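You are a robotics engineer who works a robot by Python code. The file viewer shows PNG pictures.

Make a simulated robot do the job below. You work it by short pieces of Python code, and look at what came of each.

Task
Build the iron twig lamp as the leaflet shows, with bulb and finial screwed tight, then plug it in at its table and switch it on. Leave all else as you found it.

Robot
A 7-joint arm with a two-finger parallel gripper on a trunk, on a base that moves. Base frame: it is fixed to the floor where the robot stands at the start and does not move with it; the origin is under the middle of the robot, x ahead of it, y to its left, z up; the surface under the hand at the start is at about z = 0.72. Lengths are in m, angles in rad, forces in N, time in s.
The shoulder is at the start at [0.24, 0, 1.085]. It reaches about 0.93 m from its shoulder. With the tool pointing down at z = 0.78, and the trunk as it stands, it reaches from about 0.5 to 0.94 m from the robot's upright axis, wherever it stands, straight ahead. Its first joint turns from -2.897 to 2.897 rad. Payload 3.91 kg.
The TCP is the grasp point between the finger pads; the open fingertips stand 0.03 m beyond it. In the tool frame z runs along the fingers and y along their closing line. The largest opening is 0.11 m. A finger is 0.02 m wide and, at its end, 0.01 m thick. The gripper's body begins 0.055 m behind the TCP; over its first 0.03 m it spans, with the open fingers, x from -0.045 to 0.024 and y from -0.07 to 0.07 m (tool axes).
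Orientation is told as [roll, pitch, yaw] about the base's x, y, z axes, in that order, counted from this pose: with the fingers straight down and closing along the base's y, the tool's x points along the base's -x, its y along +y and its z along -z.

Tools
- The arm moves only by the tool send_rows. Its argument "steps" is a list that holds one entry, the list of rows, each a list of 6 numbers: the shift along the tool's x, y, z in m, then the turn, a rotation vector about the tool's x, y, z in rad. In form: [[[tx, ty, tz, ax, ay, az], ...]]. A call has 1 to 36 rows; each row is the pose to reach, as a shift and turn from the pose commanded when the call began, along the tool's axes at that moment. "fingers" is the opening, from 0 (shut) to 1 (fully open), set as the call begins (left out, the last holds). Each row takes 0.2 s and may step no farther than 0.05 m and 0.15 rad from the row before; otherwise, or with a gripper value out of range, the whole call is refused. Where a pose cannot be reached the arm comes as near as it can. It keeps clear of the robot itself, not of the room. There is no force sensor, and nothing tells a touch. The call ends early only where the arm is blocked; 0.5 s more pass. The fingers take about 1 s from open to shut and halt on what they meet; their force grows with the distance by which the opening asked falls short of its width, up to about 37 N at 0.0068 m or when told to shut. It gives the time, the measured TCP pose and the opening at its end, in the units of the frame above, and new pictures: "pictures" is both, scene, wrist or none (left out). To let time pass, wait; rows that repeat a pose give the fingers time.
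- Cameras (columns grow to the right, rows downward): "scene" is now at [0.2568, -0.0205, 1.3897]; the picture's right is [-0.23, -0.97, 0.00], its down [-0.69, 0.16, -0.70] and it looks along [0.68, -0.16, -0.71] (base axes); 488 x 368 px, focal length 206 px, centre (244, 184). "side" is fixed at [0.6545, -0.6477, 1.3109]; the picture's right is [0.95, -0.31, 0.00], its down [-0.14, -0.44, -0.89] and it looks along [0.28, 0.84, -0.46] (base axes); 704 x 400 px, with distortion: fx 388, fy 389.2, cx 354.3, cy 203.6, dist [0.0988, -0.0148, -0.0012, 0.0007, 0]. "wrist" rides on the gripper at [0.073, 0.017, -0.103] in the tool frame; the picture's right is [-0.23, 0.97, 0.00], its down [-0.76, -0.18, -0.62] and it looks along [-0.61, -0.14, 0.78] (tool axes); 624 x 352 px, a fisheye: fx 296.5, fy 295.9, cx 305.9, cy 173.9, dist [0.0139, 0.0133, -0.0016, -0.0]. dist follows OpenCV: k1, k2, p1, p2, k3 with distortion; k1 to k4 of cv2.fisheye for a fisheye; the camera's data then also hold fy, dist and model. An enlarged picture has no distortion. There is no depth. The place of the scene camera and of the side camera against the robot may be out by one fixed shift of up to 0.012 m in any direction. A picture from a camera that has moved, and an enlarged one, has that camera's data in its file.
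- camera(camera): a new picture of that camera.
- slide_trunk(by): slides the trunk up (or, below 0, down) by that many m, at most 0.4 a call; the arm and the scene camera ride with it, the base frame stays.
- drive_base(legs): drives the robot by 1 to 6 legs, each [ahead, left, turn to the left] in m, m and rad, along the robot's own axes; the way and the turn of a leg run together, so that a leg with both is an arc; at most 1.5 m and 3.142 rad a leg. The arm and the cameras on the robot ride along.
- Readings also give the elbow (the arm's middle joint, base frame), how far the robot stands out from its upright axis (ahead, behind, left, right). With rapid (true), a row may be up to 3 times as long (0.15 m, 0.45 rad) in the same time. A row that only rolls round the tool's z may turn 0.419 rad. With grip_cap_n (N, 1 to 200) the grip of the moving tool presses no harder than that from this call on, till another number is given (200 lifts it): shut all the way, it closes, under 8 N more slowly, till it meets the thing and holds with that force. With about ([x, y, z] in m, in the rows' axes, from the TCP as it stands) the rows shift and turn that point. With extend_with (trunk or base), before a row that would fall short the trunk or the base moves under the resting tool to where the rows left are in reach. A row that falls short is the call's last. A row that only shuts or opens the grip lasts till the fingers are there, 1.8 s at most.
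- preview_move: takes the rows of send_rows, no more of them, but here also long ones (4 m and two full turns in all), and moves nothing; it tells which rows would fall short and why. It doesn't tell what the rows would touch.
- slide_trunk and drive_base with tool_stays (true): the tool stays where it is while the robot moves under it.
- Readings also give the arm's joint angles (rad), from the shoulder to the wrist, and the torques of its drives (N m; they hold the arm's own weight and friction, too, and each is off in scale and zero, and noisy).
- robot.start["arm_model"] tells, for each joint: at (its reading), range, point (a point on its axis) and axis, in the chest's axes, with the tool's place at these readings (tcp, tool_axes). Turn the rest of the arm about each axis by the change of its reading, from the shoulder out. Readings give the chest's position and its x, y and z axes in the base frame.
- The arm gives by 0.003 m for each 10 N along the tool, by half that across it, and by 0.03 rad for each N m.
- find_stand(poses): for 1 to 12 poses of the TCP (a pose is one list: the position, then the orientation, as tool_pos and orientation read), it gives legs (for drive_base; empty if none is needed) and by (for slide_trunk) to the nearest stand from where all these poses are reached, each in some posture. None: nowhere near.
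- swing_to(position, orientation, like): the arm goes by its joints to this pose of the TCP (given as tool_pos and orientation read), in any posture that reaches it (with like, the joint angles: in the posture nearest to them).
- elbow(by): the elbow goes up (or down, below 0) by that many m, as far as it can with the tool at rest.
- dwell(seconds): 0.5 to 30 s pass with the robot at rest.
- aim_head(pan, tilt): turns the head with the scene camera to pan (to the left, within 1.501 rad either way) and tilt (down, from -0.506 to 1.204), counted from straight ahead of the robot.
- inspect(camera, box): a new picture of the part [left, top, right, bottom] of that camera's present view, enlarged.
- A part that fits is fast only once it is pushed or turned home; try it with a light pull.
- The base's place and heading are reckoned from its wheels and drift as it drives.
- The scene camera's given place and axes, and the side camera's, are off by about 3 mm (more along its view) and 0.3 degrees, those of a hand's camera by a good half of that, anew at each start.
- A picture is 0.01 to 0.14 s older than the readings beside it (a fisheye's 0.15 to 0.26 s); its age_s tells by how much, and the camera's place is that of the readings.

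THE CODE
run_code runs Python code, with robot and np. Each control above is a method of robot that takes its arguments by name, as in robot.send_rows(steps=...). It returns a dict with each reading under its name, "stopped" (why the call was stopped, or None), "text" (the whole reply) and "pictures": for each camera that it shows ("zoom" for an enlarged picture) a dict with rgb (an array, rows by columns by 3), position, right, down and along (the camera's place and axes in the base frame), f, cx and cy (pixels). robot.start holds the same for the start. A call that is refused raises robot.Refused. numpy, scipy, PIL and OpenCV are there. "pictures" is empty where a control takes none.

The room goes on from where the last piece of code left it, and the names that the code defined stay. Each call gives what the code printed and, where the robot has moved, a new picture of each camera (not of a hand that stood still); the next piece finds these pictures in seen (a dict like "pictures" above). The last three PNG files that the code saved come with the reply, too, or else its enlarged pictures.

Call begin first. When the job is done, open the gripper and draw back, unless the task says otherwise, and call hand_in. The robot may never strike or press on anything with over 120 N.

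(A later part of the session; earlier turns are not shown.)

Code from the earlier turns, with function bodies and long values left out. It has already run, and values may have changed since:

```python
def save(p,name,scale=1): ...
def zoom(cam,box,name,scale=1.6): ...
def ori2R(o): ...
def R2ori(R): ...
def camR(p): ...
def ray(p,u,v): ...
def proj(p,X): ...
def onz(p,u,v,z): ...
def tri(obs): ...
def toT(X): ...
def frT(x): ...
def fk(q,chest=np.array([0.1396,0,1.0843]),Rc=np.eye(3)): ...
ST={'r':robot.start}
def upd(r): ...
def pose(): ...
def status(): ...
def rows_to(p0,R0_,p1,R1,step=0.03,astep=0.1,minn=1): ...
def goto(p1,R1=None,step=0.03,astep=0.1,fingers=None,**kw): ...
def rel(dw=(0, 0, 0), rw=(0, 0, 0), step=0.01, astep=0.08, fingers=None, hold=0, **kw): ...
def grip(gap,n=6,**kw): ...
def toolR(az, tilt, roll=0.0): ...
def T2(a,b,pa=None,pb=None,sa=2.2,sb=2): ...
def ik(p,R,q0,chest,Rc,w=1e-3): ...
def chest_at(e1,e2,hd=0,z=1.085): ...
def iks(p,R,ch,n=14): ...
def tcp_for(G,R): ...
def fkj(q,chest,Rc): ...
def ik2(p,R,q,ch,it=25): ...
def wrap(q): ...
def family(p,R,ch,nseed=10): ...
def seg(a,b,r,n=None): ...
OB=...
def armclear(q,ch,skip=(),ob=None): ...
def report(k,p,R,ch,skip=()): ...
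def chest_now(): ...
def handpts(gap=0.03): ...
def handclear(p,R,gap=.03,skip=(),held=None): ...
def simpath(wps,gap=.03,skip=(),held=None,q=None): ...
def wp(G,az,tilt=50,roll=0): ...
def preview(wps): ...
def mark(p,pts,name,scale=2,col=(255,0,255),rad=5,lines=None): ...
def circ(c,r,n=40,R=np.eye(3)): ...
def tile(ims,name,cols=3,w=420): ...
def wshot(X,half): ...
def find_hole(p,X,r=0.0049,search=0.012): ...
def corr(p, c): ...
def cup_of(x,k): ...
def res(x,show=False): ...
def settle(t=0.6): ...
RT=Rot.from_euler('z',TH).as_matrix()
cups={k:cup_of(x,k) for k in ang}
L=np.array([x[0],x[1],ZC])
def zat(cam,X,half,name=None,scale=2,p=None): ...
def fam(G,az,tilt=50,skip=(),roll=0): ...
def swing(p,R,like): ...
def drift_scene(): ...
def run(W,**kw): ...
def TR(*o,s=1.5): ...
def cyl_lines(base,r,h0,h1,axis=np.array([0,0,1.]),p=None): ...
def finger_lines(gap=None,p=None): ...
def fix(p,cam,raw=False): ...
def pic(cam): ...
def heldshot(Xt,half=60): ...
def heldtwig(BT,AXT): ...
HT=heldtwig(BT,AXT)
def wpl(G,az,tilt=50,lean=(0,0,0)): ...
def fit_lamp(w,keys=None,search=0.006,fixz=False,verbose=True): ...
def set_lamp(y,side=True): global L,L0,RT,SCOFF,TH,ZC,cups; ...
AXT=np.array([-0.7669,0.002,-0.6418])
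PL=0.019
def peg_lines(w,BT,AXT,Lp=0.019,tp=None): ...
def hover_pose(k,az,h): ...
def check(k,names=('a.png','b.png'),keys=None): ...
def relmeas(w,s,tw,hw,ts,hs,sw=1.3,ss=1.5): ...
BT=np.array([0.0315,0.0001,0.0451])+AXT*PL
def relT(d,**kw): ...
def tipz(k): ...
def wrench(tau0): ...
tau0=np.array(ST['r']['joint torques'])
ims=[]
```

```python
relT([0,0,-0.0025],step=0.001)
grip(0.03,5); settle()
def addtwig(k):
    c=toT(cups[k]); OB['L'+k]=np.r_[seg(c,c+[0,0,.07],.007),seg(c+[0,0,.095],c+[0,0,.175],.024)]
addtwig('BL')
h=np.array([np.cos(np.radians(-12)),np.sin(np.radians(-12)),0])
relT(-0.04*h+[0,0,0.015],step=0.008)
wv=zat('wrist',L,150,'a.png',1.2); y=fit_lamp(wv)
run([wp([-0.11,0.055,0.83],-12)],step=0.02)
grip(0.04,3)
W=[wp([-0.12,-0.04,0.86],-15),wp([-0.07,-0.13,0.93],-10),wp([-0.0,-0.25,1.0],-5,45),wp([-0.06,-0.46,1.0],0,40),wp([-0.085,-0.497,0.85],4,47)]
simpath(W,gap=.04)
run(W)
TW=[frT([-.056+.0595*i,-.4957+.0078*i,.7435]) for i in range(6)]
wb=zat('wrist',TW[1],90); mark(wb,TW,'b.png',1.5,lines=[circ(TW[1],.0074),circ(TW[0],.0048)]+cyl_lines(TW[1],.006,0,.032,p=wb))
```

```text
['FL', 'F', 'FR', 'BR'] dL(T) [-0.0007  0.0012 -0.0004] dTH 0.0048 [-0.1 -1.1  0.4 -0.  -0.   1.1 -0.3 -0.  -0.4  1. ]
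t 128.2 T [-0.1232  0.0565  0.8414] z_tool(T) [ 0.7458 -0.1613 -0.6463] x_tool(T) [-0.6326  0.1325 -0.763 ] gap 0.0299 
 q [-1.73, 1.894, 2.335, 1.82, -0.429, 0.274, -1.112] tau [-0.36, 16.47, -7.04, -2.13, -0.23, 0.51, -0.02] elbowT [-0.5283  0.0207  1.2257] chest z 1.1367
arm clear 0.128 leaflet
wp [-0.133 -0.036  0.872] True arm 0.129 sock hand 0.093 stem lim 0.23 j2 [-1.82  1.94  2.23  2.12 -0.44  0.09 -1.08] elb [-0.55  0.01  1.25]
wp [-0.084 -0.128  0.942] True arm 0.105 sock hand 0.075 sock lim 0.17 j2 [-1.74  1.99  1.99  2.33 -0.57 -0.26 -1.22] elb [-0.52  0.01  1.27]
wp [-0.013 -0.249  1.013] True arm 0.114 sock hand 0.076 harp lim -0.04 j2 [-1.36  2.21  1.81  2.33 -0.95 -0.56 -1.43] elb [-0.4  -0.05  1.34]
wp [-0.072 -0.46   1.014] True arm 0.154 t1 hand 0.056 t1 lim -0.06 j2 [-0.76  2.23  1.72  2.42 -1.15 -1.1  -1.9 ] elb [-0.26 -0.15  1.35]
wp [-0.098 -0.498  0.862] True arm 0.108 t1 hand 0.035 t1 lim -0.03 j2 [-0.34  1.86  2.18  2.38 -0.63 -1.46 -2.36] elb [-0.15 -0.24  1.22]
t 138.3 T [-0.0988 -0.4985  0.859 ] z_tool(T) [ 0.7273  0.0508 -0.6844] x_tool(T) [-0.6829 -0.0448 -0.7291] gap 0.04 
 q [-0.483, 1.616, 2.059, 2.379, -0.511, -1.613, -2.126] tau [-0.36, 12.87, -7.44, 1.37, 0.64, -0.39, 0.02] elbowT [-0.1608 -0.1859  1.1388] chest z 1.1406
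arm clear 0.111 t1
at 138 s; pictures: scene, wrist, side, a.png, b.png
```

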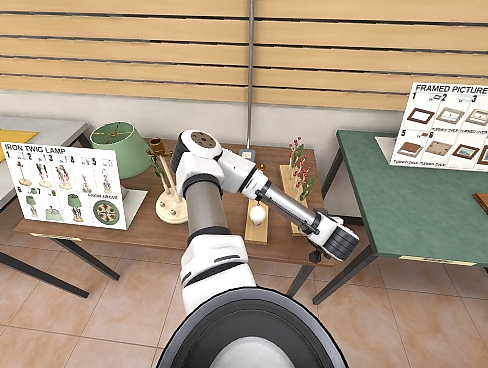

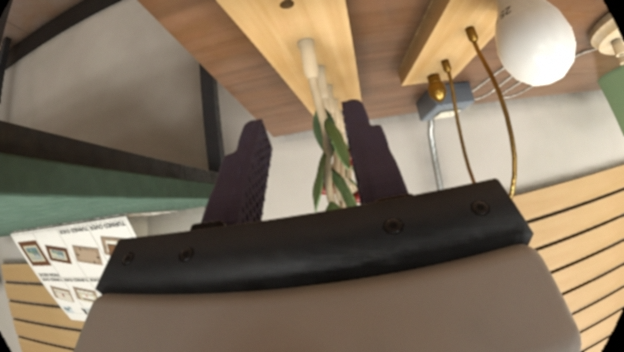

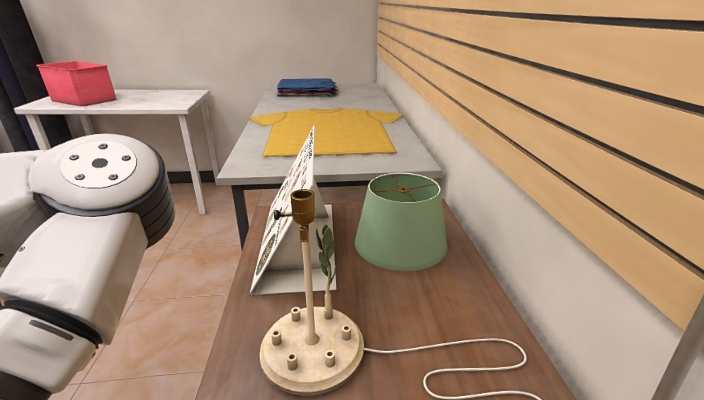

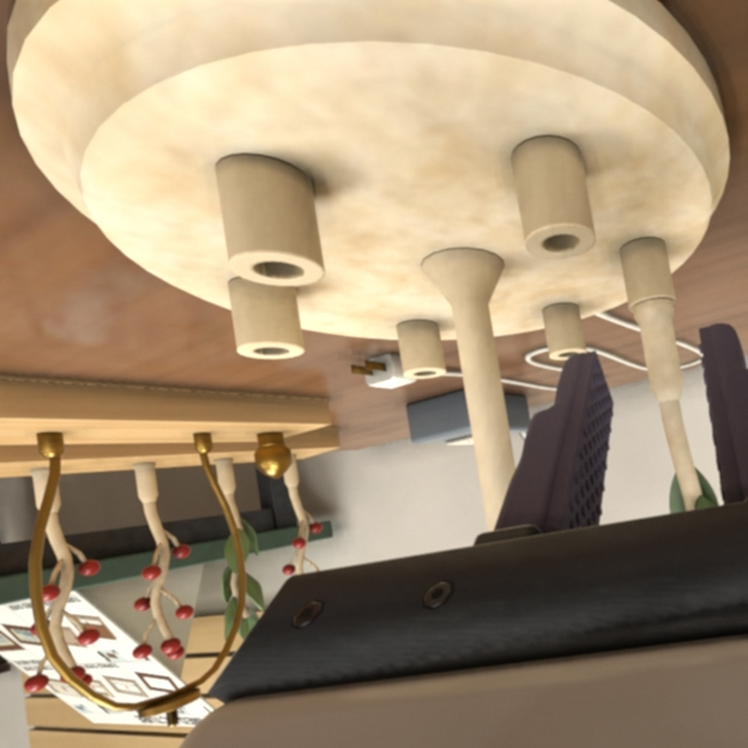

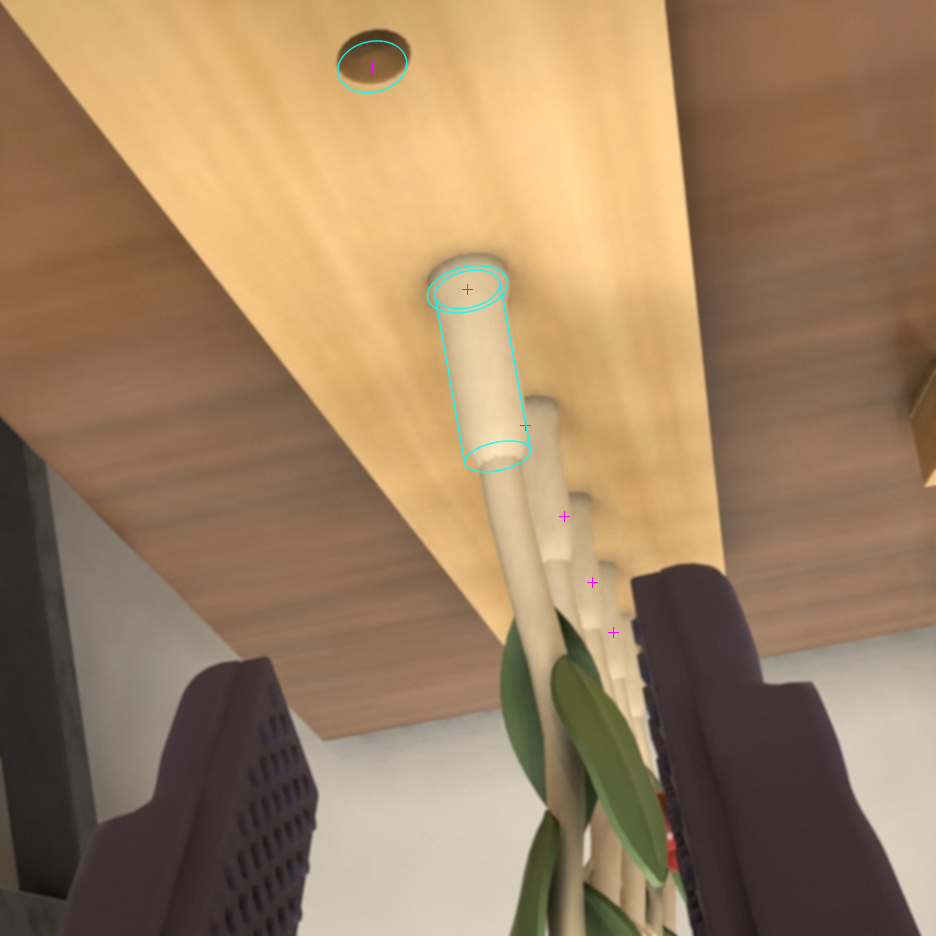

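```python
def approach(bT,az,zg=0.7635):
    h=np.array([np.cos(np.radians(az)),np.sin(np.radians(az)),0]); G=np.array([bT[0],bT[1],zg])
    run([wp(G-0.04*h+[0,0,.012],az)],step=0.02)
    b=frT([bT[0],bT[1],.7435]); wA=zat('wrist',b+[0,0,.02],80)
    mark(wA,[],'a.png',1.2,lines=cyl_lines(b,.006,0,.032,p=wA)+[circ(b,.0075)]+finger_lines(p=wA))
    run([wp(G,az)],step=0.008)
    wB=zat('wrist',b+[0,0,.02],80)
    mark(wB,[],'b.png',1.2,lines=cyl_lines(b,.006,0,.032,p=wB)+[circ(b,.0075)]+finger_lines(p=wB))
    p,R=pose(); print('base in tool',R.T@(b-p)); return wA,wB
wA,wB=approach([0.003,-0.4876],5)
```

```text
t 140.3 T [-0.0505 -0.4902  0.7882] z_tool(T) [ 0.7656  0.0632 -0.6402] x_tool(T) [-0.6378 -0.056  -0.7682] gap 0.04 
 q [-0.45, 1.518, 2.211, 2.161, -0.318, -1.497, -2.154] tau [0.0, 14.24, -7.61, 1.9, 0.69, -0.37, 0.0] elbowT [-0.1606 -0.1955  1.1011] chest z 1.1415
arm clear 0.066 t1
t 142.6 T [-0.0098 -0.4883  0.7767] z_tool(T) [ 0.762   0.067  -0.6441] x_tool(T) [-0.6414 -0.0589 -0.765 ] gap 0.04 
 q [-0.447, 1.513, 2.201, 2.04, -0.333, -1.393, -2.11] tau [-0.39, 14.88, -7.78, 1.47, 0.75, -0.4, -0.02] elbowT [-0.1589 -0.1976  1.1001] chest z 1.1412
arm clear 0.025 t1
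base in tool [ 0.0172 -0.0003  0.0312]
at 143 s; pictures: scene, wrist, side, a.png, b.png
```

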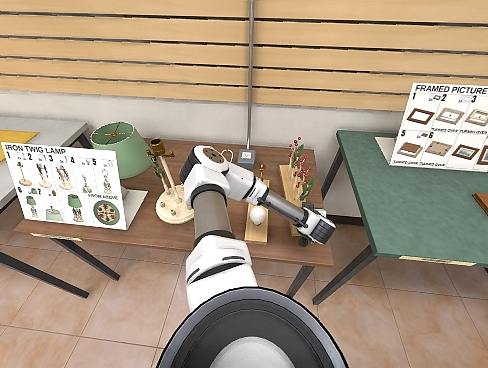

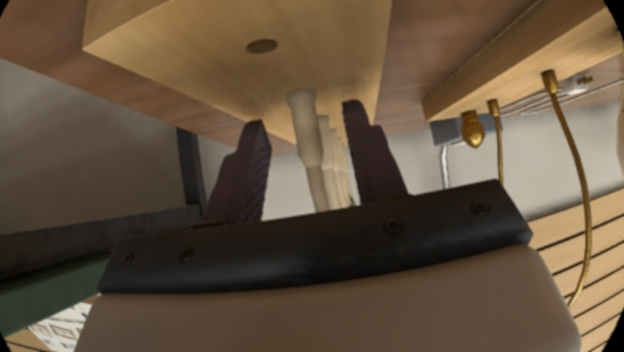

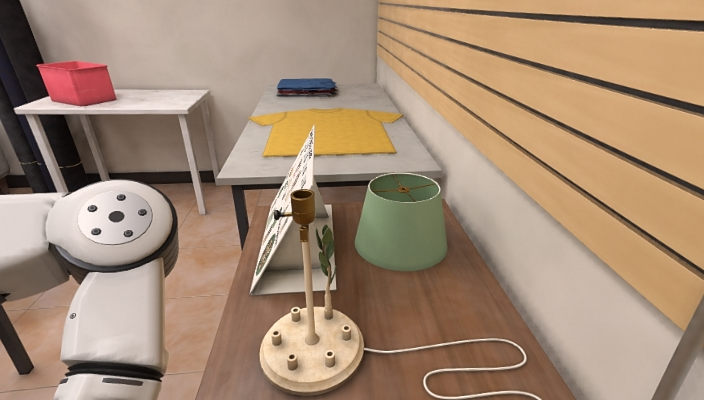

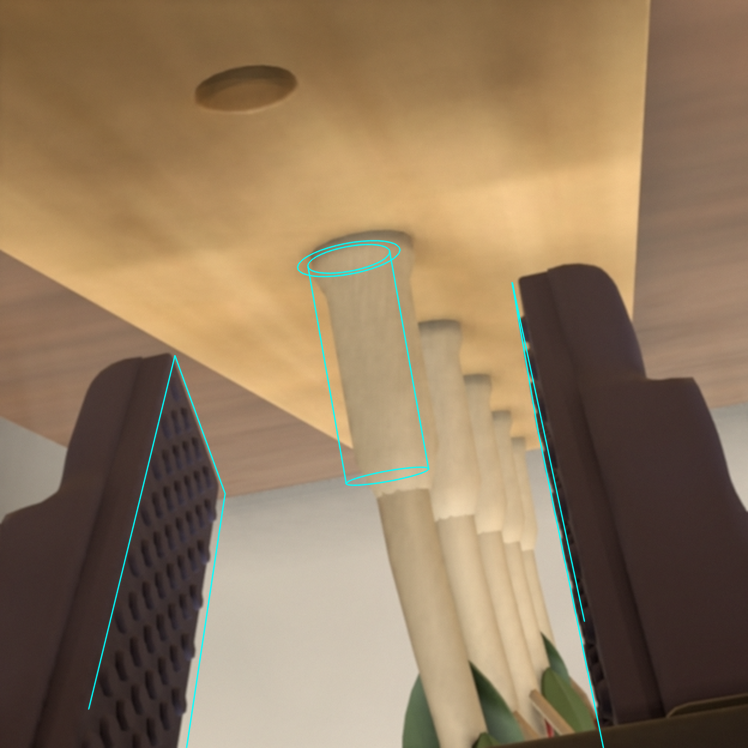

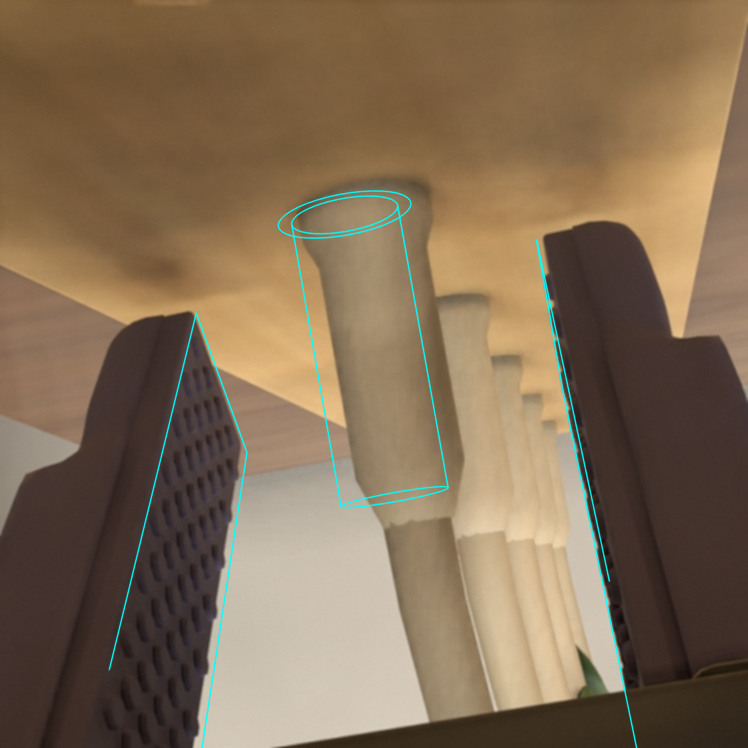

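```python
def reltool(d,**kw):
    p,R=pose(); r=rel(R@np.array(d,float),**kw); settle(); return r
def take(dy=0,dz=0):
    global AXT,HT
    if dy or dz:
        p,R=pose(); rel(R@[0,dy,0]+[0,0,dz],step=0.002); settle()
    grip(0.018,4); grip(0,6); settle()
    p,R=pose(); AXT=R.T@[0,0,1.]; AXT[1]=0.002; print('gap',ST['r']['finger_gap'],AXT)
    rel([0,0,0.034],step=0.003); settle()
    w=heldshot(BT,70); mark(w,[],'a.png',1.5,lines=peg_lines(w,BT,AXT)); return w
w4=take(0.002,0.001)
```

```text
gap 0.0108 [-0.765   0.002  -0.6441]
at 151 s; pictures: scene, wrist, side, a.png
```

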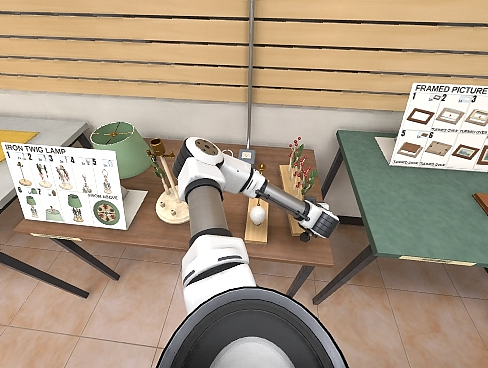

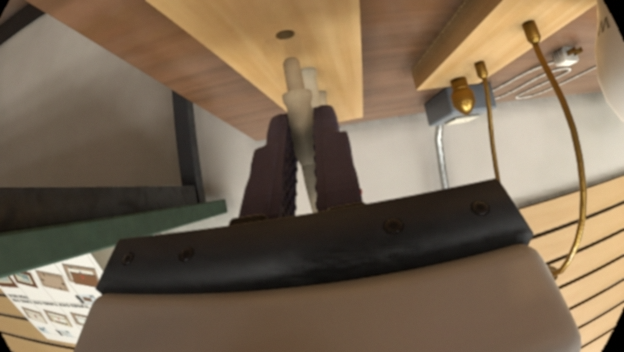

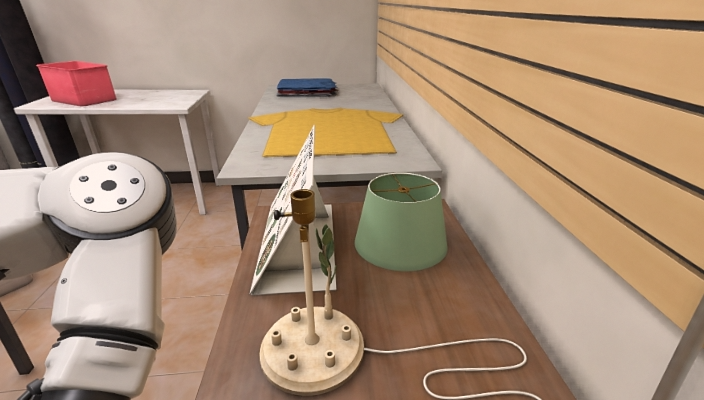

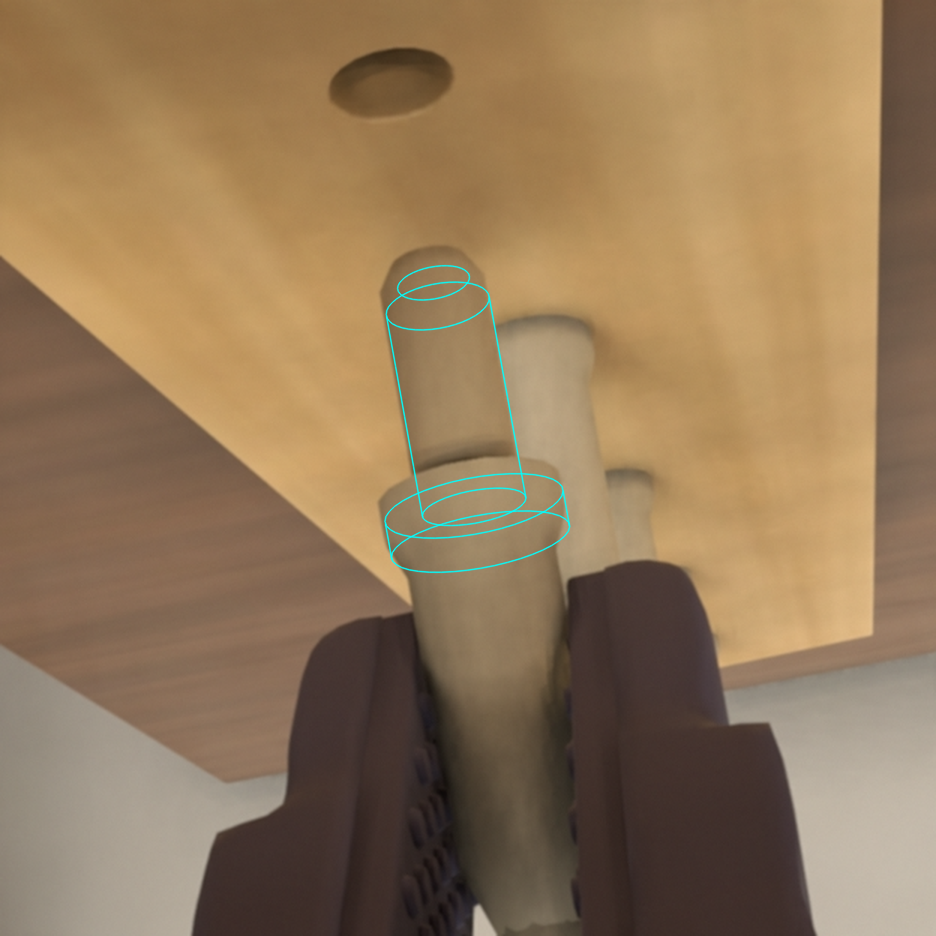

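```python
def set_tip(w,u,v,scale=1.0,s=1.5):
    global BT
    o,d=ray(w,u/s,v/s); old=w['tp']+w['tR']@(BT-AXT*PL); T=o+d*np.linalg.norm(old-o)*scale
    t=w['tR'].T@(T-w['tp']); BT=t+AXT*PL; print('BT',BT)
set_tip(w4,431,263,0.99)
OB.pop('t1',None); HT=heldtwig(BT,AXT)
W=[wp([-0.03,-0.49,0.83],5),wp([-0.04,-0.47,1.0],0,45),wp([0.0,-0.24,1.0],5,47),wp([0.01,-0.14,0.95],15),wp([0.02,-0.11,0.83],15),hover_pose('BR',15,0.007)]
simpath(W,gap=.012,held=HT); preview(W);
```

```text
BT [0.0188 0.0005 0.0318]
wp [-0.044 -0.491  0.842] True arm 0.096 t2 hand 0.020 t2 lim 0.33 j4 [-0.49  1.61  2.11  2.23 -0.43 -1.51 -2.1 ] elb [-0.16 -0.18  1.14]
wp [-0.053 -0.47   1.013] True arm 0.119 t2 hand 0.043 t2 lim 0.16 j4 [-0.74  1.91  1.65  2.4  -0.95 -1.39 -1.81] elb [-0.22 -0.12  1.26]
wp [-0.013 -0.241  1.012] True arm 0.150 harp hand 0.035 harp lim 0.12 j4 [-1.38  1.9   1.68  2.36 -0.88 -0.96 -1.42] elb [-0.4  -0.    1.26]
wp [-0.003 -0.144  0.962] True arm 0.099 sock hand 0.063 sock lim 0.21 j4 [-1.48  1.78  1.82  2.26 -0.65 -0.93 -1.46] elb [-0.43  0.02  1.21]
wp [ 0.007 -0.114  0.842] True arm 0.081 sock hand 0.039 sock lim 0.32 j4 [-1.46  1.54  2.03  2.09 -0.34 -0.85 -1.47] elb [-0.43  0.02  1.11]
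wp [ 0.02  -0.059  0.828] True arm 0.048 stem hand 0.012 sock lim 0.51 j3 [-1.47  1.56  2.05  1.94 -0.38 -0.69 -1.42] elb [-0.43  0.03  1.12]
every row is in reach
at 151 s; pictures: scene, wrist, side
```

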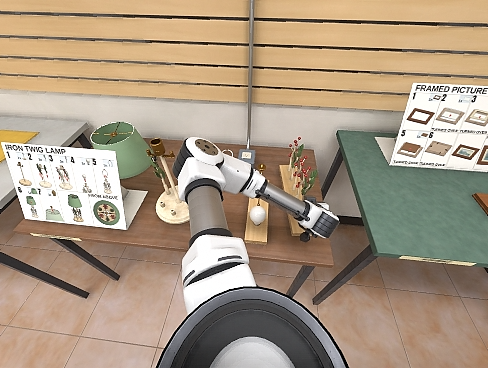

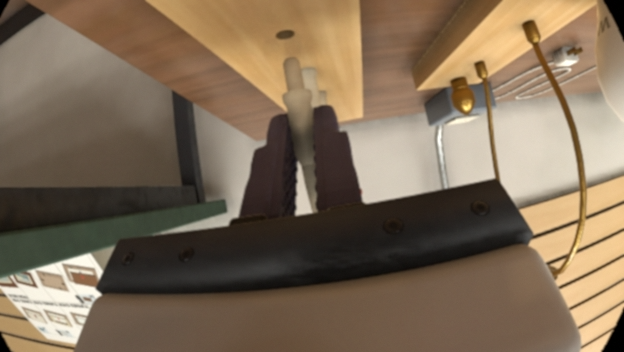

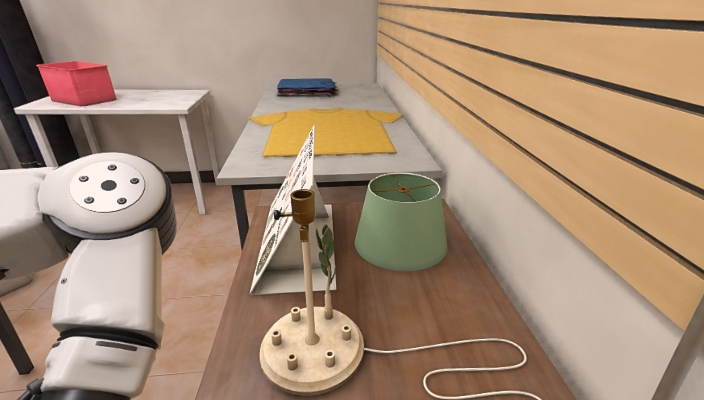

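```python
run(W[:-1]); run([wp([0.032,-0.085,0.82],15)],step=0.015); run(W[-1:],step=0.008)
w,s=check('BR')
```

```text
goto off by 0.004221113275615613 0.007901263630789595 time: 157.0
tool_pos: [0.7125, -0.2497, 0.962]
orientation: [0.006, -0.87, 0.027]
finger_gap: 0.0109
joint angles: [-1.489, 1.707, 1.756, 2.258, -0.681, -1.004, -1.381]
joint torques: [0.59, 13.66, -8.97, -0.15, 0.83, 0.15, -0.03]
elbow: [0.3331, 0.0181, 1.1776]
joints allow a turn about the tool's z of: [0.873, -2.793]
trunk travel left (down, up): [-0.646, 0.037]
robot x, y, heading: [-0.0421, -
t 159.8 T [ 0.0056 -0.1124  0.8412] z_tool(T) [ 0.7431  0.197  -0.6395] x_tool(T) [-0.6185 -0.1623 -0.7688] gap 0.0108 
 q [-1.503, 1.482, 1.97, 2.1, -0.377, -0.878, -1.367] tau [-0.15, 13.73, -9.07, 1.88, 0.65, 0.23, -0.01] elbowT [-0.4418  0.0228  1.0863] chest z 1.1325
arm clear 0.089 sock
t 161.9 T [ 0.0174 -0.0898  0.8315] z_tool(T) [ 0.7357  0.1976 -0.6478] x_tool(T) [-0.6234 -0.1763 -0.7617] gap 0.0108 
 q [-1.489, 1.499, 1.976, 2.018, -0.421, -0.806, -1.349] tau [-0.21, 14.99, -9.79, 1.06, 0.66, 0.31, 0.04] elbowT [-0.4362  0.0301  1.091 ] chest z 1.1283
arm clear 0.074 stem
t 163.8 T [ 0.0221 -0.0578  0.8276] z_tool(T) [ 0.7364  0.1976 -0.6471] x_tool(T) [-0.6261 -0.1636 -0.7624] gap 0.0108 
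 q [-1.503, 1.504, 1.995, 1.944, -0.433, -0.716, -1.306] tau [-0.15, 15.2, -9.67, 1.16, 0.58, 0.24, 0.01] elbowT [-0.4397  0.0266  1.0947] chest z 1.1365
arm clear 0.046 stem
tip-cup by readings [0.0016 0.0013 0.0068] axis [ 0.0042 -0.0002  1.    ]
tip-cup by wrist [ 0.001  -0.0004  0.0068] area 0.9717071284625491
at 164 s; pictures: scene, wrist, side, a.png, b.png
```

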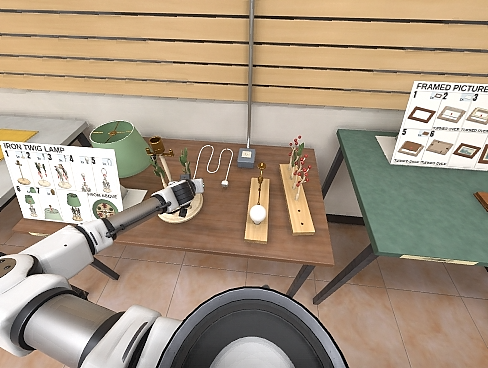

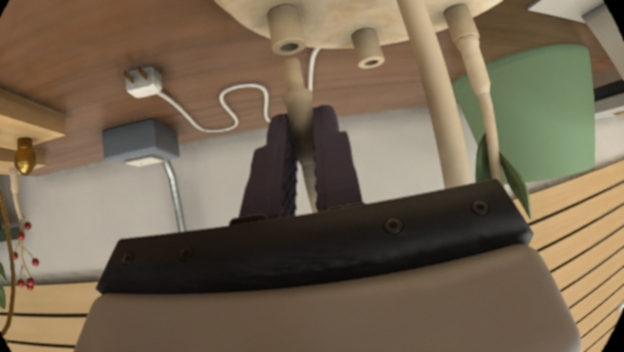

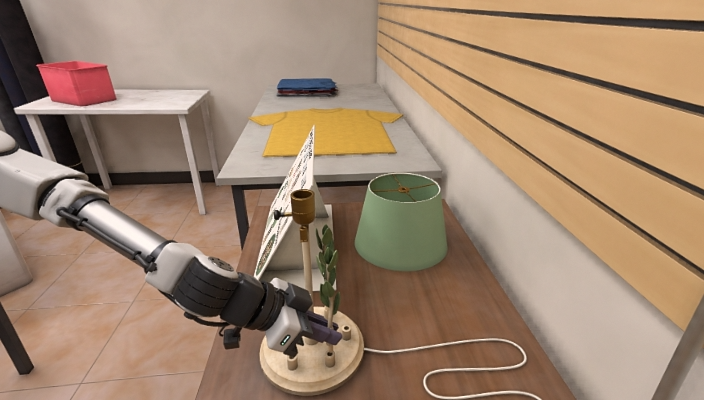

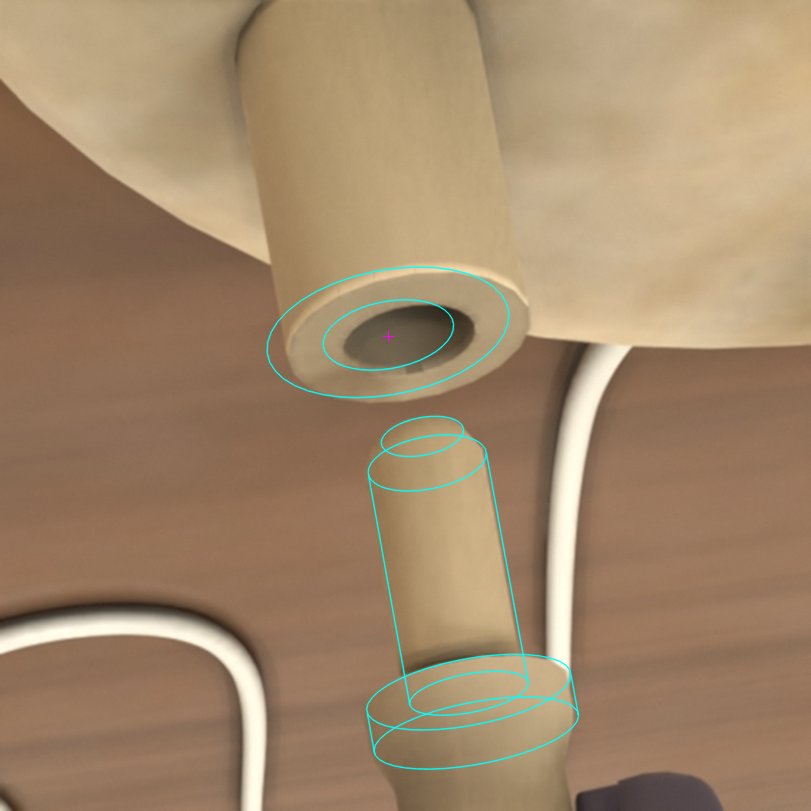

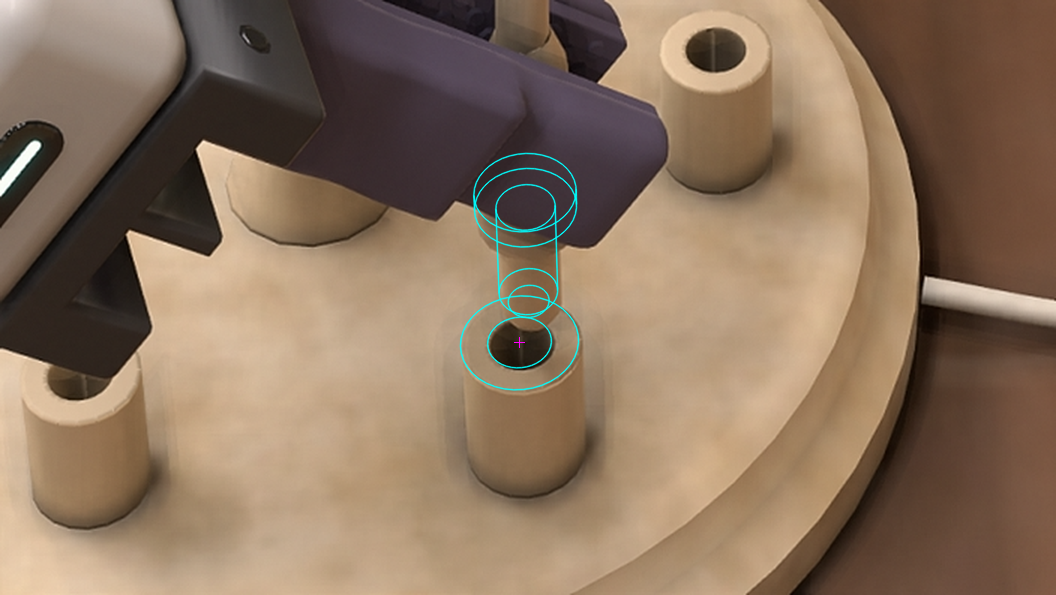

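```python
T_,H_=relmeas(w,s,(422,436),(409,340),(533,315),(521,344))
def insert(k,off,push=13):
    global tau0
    off=np.array(off)
    relT([-off[0],-off[1],-(off[2]-0.003)],step=0.001); tau0=np.array(ST['r']['joint torques']); z0=tipz(k)[2]
    ims=[zat('wrist',cups[k],50)['rgb']]; tot=0; ok=True
    for dz in (0.004,0.004,0.005,0.005):
        relT([0,0,-dz],step=0.0015); tot+=dz; F=wrench(tau0); print('in',tot,round(z0-tipz(k)[2],4),F)
        if F[2]>5 or tot-(z0-tipz(k)[2])>0.003: ok=False; break
    ims.append(zat('wrist',cups[k],50)['rgb'])
    if ok:
        for i in range(7):
            relT([0,0,-0.002],step=0.001); tot+=.002; F=wrench(tau0); d=z0-tipz(k)[2]; print('push',round(tot,4),round(d,4),F)
            if F[2]>push or tot-d>0.0075: break
        ims.append(zat('wrist',cups[k],50)['rgb'])
        lag=tot-d
        relT([0,0,lag+0.0025],step=0.001); print('pull',round(z0-tipz(k)[2],4),wrench(tau0))
        ims.append(zat('wrist',cups[k],50)['rgb'])
        relT([0,0,-0.0028],step=0.001); print('rest',round(z0-tipz(k)[2],4),wrench(tau0))
    tile(ims,'a.png',4,320); return ok
insert('BR',(T_-H_)@RT)
```

```text
tip-hole [ 0.0019 -0.0001  0.0061] [0.0008, 0.0008] [0.0007, 0.0007] tip in tool [ 0.0338 -0.0002  0.0452] hole T [ 0.0324 -0.0545  0.7665]
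in 0.004 0.0045 [ 0.4882  0.5953 -0.5481]
in 0.008 0.0082 [ 0.8394  0.5249 -0.6597]
in 0.013000000000000001 0.0141 [ 0.828   0.5352 -0.2956]
in 0.018000000000000002 0.0179 [ 1.9247  1.1101 -1.1282]
push 0.02 0.0198 [-0.7808  0.964   0.8493]
push 0.022 0.0212 [2.554  1.0786 1.336 ]
push 0.024 0.0225 [3.8776 1.565  2.6348]
push 0.026 0.0224 [-0.0394  0.7179  7.9539]
push 0.028 0.0225 [ 1.0699  1.1706 10.3077]
push 0.03 0.0224 [ 1.3341 -0.5547 15.4652]
pull 0.0194 [1.4638 0.3454 0.8319]
rest 0.0218 [-0.5184 -0.3212 -0.8805]
at 184 s; pictures: scene, wrist, side, a.png
```

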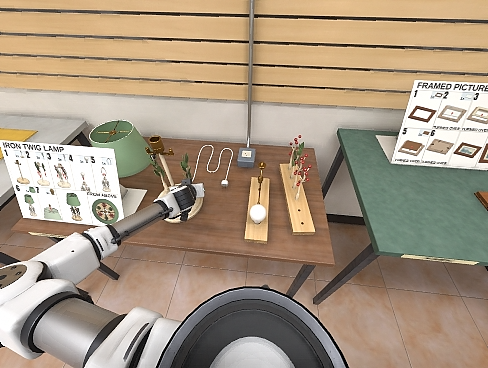

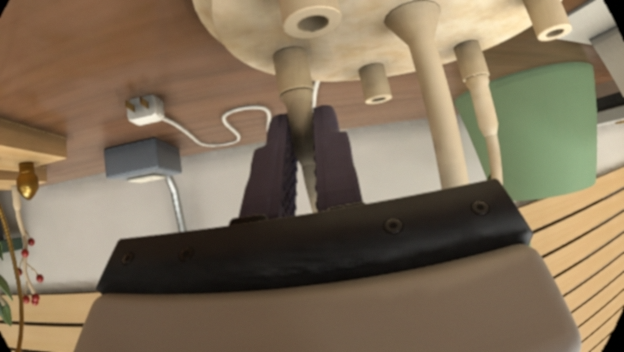

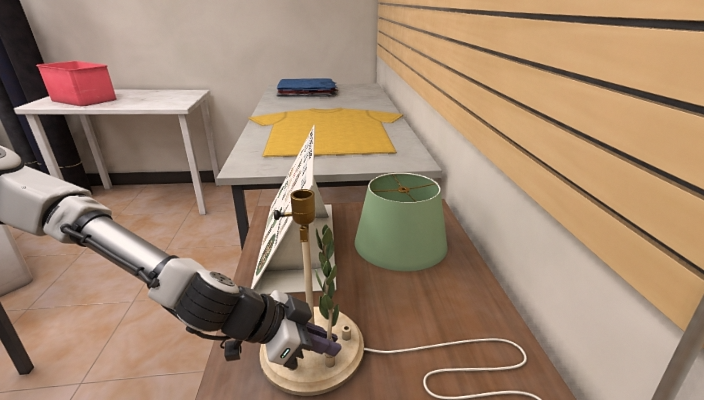

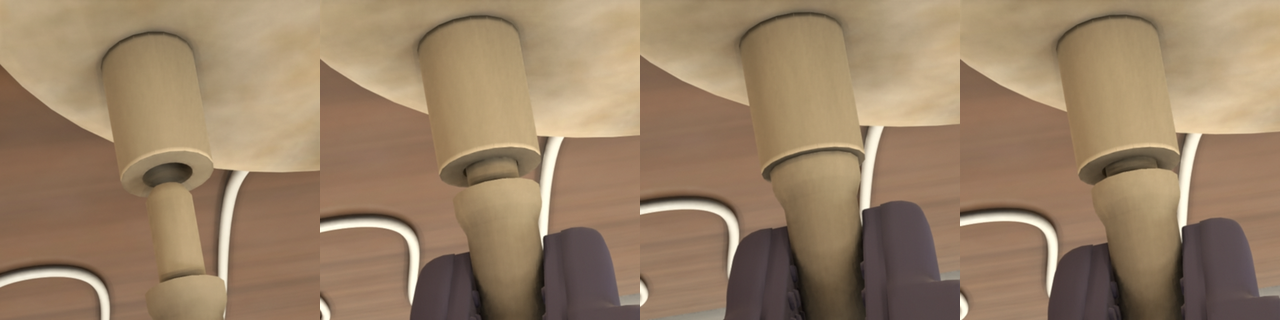

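```python
def step_log(k,dzs):
    for dz in dzs:
        relT([0,0,dz],step=0.001); print(dz,tipz(k),wrench(tau0),ST['r']['joint torques'][4:])
step_log('BR',[-.002]*5)
a=zat('wrist',cups['BR'],45)
step_log('BR',[.003,.003,.001,.001,.001,.001,.001])
b=zat('wrist',cups['BR'],45); tile([a['rgb'],b['rgb']],'a.png',2,500)
```

```text
-0.002 [-0.0007  0.0029 -0.0182] [ 1.2087 -1.1967  4.5151] [0.24, -0.31, 0.05]
-0.002 [-0.0006  0.003  -0.0183] [-0.1981  0.5012  8.1336] [-0.12, -0.17, 0.0]
-0.002 [-0.0005  0.003  -0.0183] [ 3.1965  0.8755 12.4103] [-0.74, -0.5, 0.04]
-0.002 [-0.0004  0.003  -0.0183] [-1.2912 -1.6116 16.4014] [-0.84, -0.75, 0.01]
-0.002 [-0.0003  0.0031 -0.0183] [-1.0922 -1.7119 20.8191] [-1.16, -0.92, 0.01]
0.003 [-0.0003  0.0032 -0.0183] [-0.3926 -1.3893 13.7709] [-0.54, -0.68, 0.06]
0.003 [-0.0003  0.0031 -0.0183] [ 1.4281  0.1299 10.2675] [-0.52, -0.51, 0.01]
0.001 [-0.0004  0.0031 -0.0184] [ 1.874  -0.3474  5.9981] [-0.11, -0.29, 0.01]
0.001 [-0.0004  0.0031 -0.0184] [ 2.1452 -0.2255  5.5865] [-0.18, -0.33, 0.04]
0.001 [-0.0003  0.0031 -0.0183] [-0.2285 -0.3219  3.4968] [0.21, -0.06, 0.02]
0.001 [-0.0004  0.0031 -0.0183] [-0.1983  0.3251  2.3918] [0.13, 0.06, 0.04]
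0.001 [-0.0004  0.0031 -0.0183] [ 0.0524  0.7792 -1.0977] [0.49, 0.18, 0.06]
at 198 s; pictures: scene, wrist, side, a.png
```

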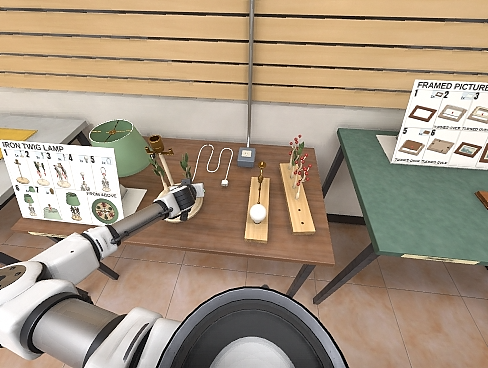

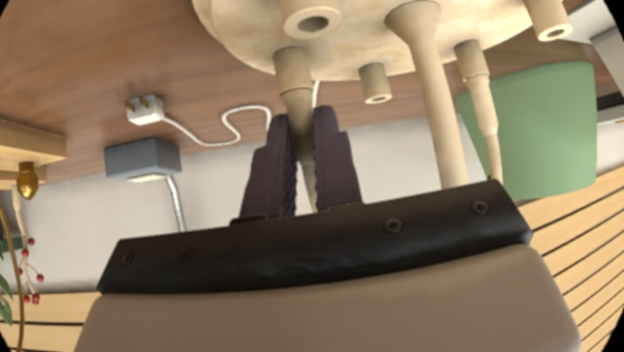

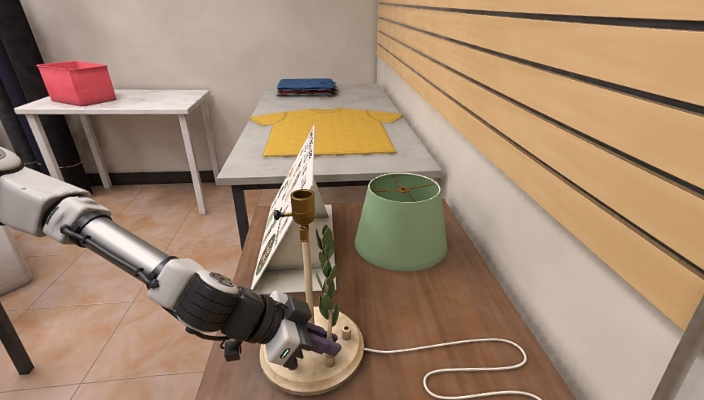

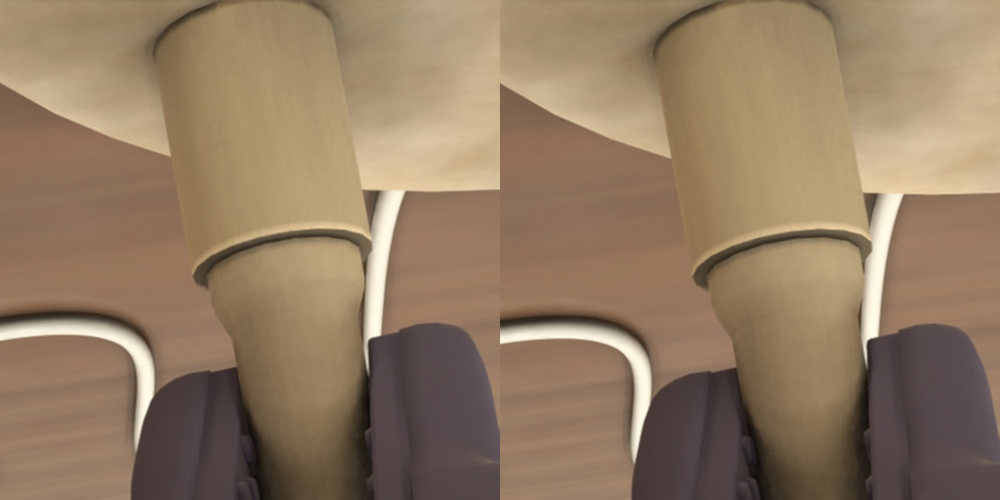

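```python
step_log('BR',[.0007,.0007,.0007])
b=zat('wrist',cups['BR'],45,'a.png',1)
```

```text
0.0007 [-0.0004  0.003  -0.0183] [ 3.2925  0.8501 -3.046 ] [0.55, 0.2, 0.05]
0.0007 [ 0.0004  0.003  -0.0162] [-1.8598  0.7316  1.7084] [0.54, 0.24, 0.05]
0.0007 [-0.0015  0.0023 -0.0164] [-0.6186  0.7224  1.4501] [0.49, 0.26, 0.01]
at 201 s; pictures: scene, wrist, side, a.png
```

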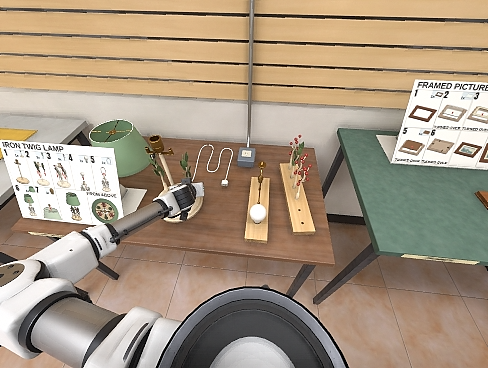

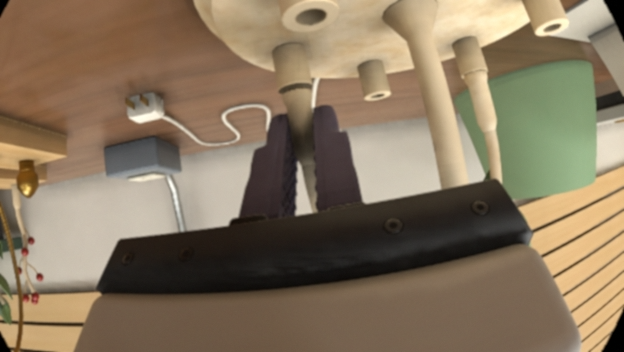

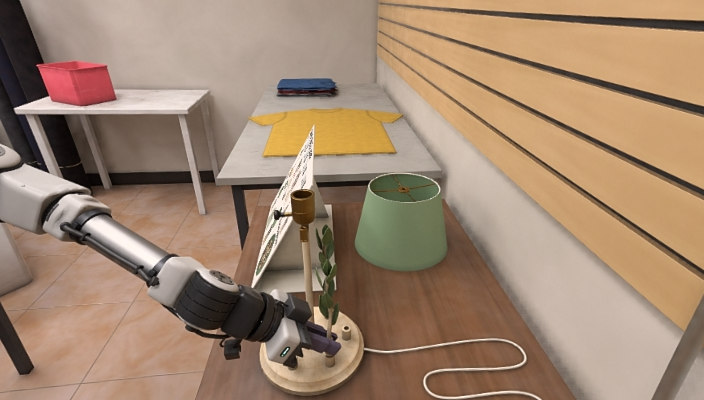

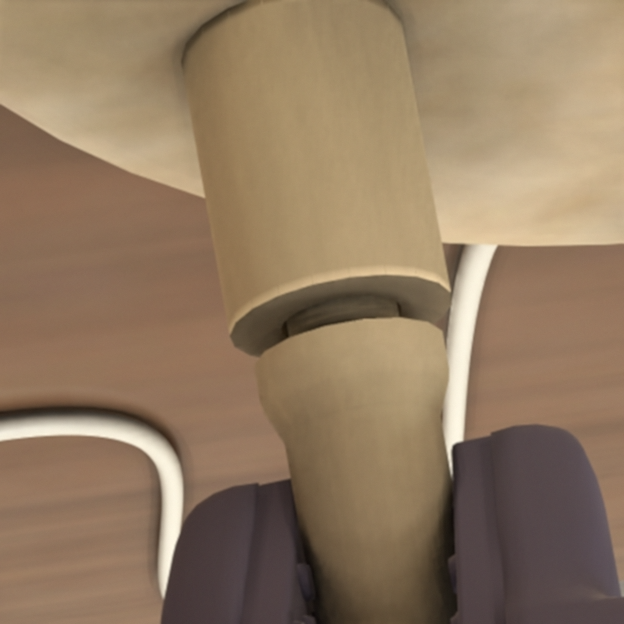

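```python
step_log('BR',[-.002,-.002,-.002,-.002,.003,.002,.001,.0007])
step_log('BR',[-.001])
grip(0.03,5); settle(); addtwig('BR')
h=np.array([np.cos(np.radians(15)),np.sin(np.radians(15)),0])
relT(-0.04*h+[0,0,0.015],step=0.008)
zat('wrist',cups['BR'],60,'a.png',1); zat('side',L+[0,0,.1],130,'b.png',1.5)
```

```text
-0.002 [-0.0012  0.0028 -0.0177] [0.1732 0.7013 0.1748] [0.62, 0.31, 0.07]
-0.002 [-0.0013  0.0021 -0.0185] [ 0.678  -2.3905  2.4811] [0.44, -0.42, -0.01]
-0.002 [-0.0013  0.0019 -0.0185] [ 2.9835 -0.0089  7.538 ] [-0.29, -0.39, 0.04]
-0.002 [-0.0013  0.002  -0.0185] [ 1.2125  0.2571 10.8101] [-0.51, -0.32, 0.01]
0.003 [-0.0013  0.002  -0.0185] [ 0.5633 -0.1305  4.8091] [0.17, -0.12, 0.01]
0.002 [-0.0014  0.002  -0.0185] [-0.393   0.0403  0.5719] [0.53, 0.16, 0.01]
0.001 [-0.0014  0.002  -0.0185] [-1.5335 -2.3711 -2.0195] [1.02, -0.08, 0.02]
0.0007 [-0.0014  0.002  -0.0185] [-1.5833 -0.2661 -3.746 ] [1.05, 0.29, 0.01]
-0.001 [-0.0014  0.002  -0.0185] [-1.7681 -0.4171 -3.1905] [1.1, 0.38, 0.0]
at 215 s; pictures: scene, wrist, side, a.png, b.png
```

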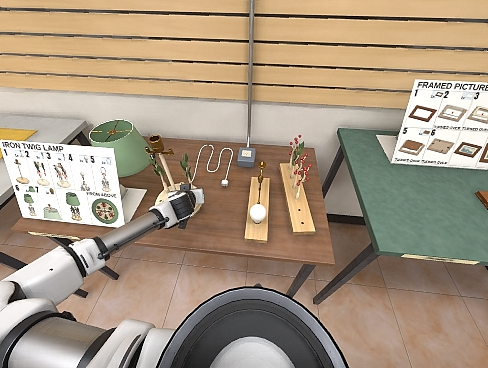

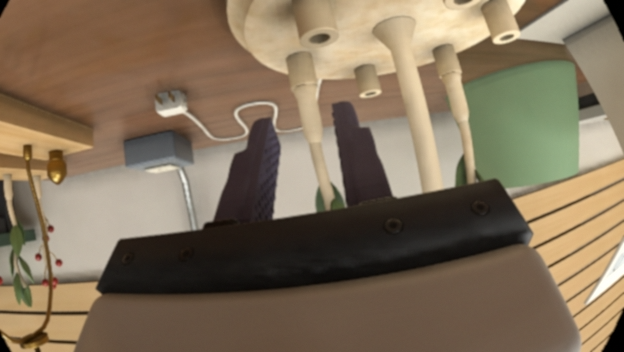

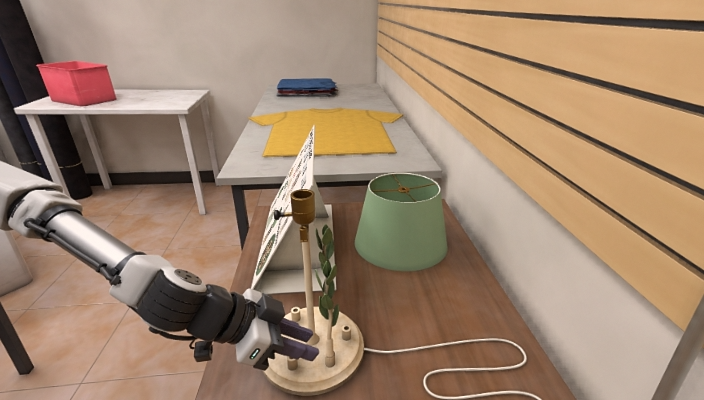

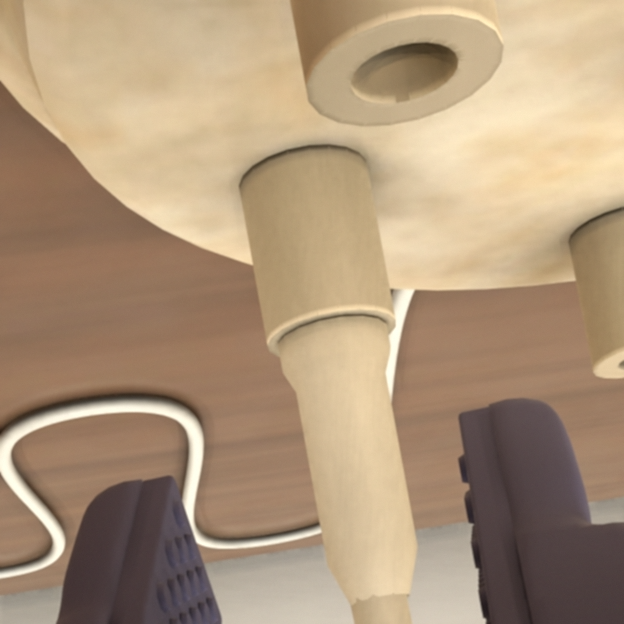

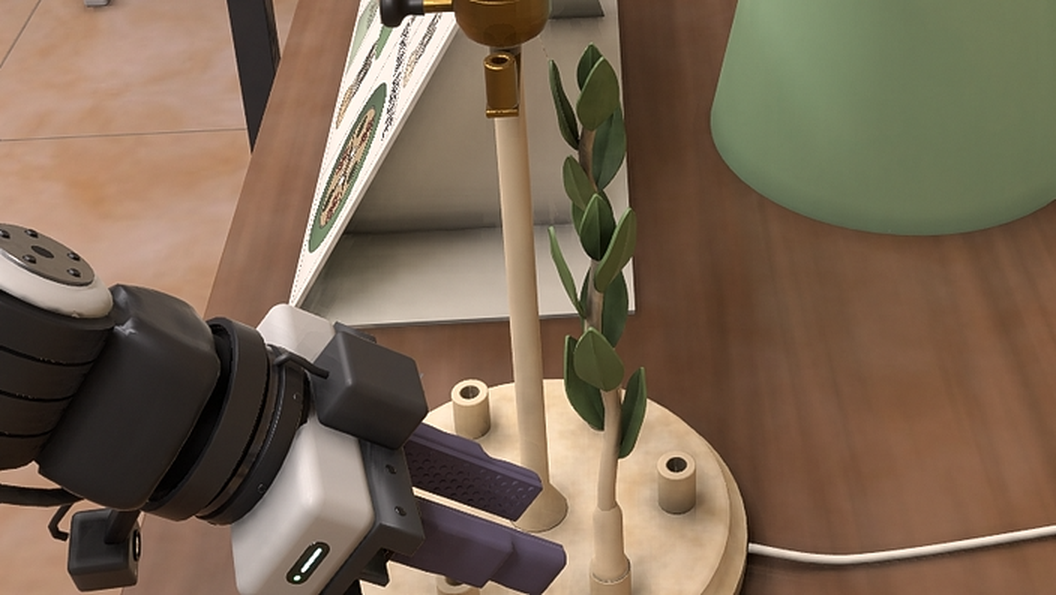

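```python
W=[wp([-0.04,-0.13,0.84],15),wp([-0.04,-0.19,1.0],0,45),wp([-0.02,-0.22,1.04],-20,40)]
simpath(W,gap=.03); run(W)
r=upd(robot.drive_base(legs=[[0.11,0,0]])); settle(); status(); print(toT([*r['robot x, y, heading'][:2],0]))
d=drift_scene()
for k in ('harp','bulb','fin','t2','t3','t4','t5'): OB[k][:,1]+=0.006
W=[wp([0.17,-0.30,1.04],-60,40),wp([0.2,-0.37,1.0],-95,45),wp([0.19,-0.39,0.86],-98,48),wp([0.187,-0.422,0.776],-98),wp([0.181,-0.462,0.764],-98)]
simpath(W,gap=.035); preview(W);
```

```text
wp [-0.053 -0.134  0.852] True arm 0.078 LBR hand 0.030 LBR lim 0.26 j4 [-1.63  1.48  2.    2.3  -0.32 -0.97 -1.38] elb [-0.49  0.03  1.08]
wp [-0.053 -0.19   1.013] True arm 0.127 LBR hand 0.064 LBR lim 0.16 j4 [-1.63  1.94  1.63  2.4  -1.05 -0.76 -1.13] elb [-0.48  0.01  1.26]
wp [-0.031 -0.216  1.054] True arm 0.165 sock hand 0.119 LBR lim 0.10 j2 [-1.59  2.04  1.56  2.23 -1.71 -0.63 -0.38] elb [-0.47 -0.01  1.29]
t 219.9 T [-0.0332 -0.2179  1.0519] z_tool(T) [ 0.607  -0.2227 -0.7629] x_tool(T) [-0.7178  0.2583 -0.6465] gap 0.0299 
 q [-1.58, 1.838, 1.463, 2.238, -1.587, -0.827, -0.414] tau [-0.17, 12.16, -8.72, -2.43, 0.23, 0.78, -0.05] elbowT [-0.4647  0.015   1.2289] chest z 1.13
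arm clear 0.169 sock
t 222.0 T [ 0.0779 -0.2167  1.0519] z_tool(T) [ 0.6038 -0.2247 -0.7648] x_tool(T) [-0.7197  0.259  -0.6442] gap 0.0299 
 q [-1.578, 1.84, 1.459, 2.234, -1.595, -0.831, -0.408] tau [-0.27, 12.13, -8.91, -2.44, 0.19, 0.77, -0.01] elbowT [-0.3544  0.0181  1.2307] chest z 1.1297
[-0.6199 -0.3252  0.    ]
scene drift [-0.0039 -0.0003  0.    ] 4
wp [ 0.164 -0.29   1.054] True arm 0.103 sock hand 0.107 harp lim 0.35 j2 [-1.18  1.63  1.42  1.77 -1.99 -1.09  0.51] elb [-0.22 -0.01  1.16]
wp [ 0.201 -0.357  1.013] True arm 0.053 sock hand 0.074 t5 lim 0.56 j2 [-0.84  1.48  1.38  1.35 -2.16 -1.42  1.18] elb [-0.12 -0.08  1.1 ]
wp [ 0.192 -0.377  0.872] True arm 0.035 sock hand 0.031 harp lim 0.60 j6 [-0.82  1.27  1.5   1.3  -2.07 -1.32  1.36] elb [-0.12 -0.1   1.02]
wp [ 0.189 -0.408  0.788] True arm 0.038 sock hand 0.002 outlet lim 0.70 j6 [-0.76  1.14  1.55  1.21 -2.03 -1.24  1.46] elb [-0.12 -0.12  0.98]
wp [ 0.183 -0.448  0.776] True arm 0.016 harp hand 0.005 outlet lim 0.79 j6 [-0.71  1.12  1.57  1.23 -2.01 -1.18  1.42] elb [-0.12 -0.14  0.97]
every row is in reach
at 222 s; pictures: scene, wrist, side, 433_zoom.png
```

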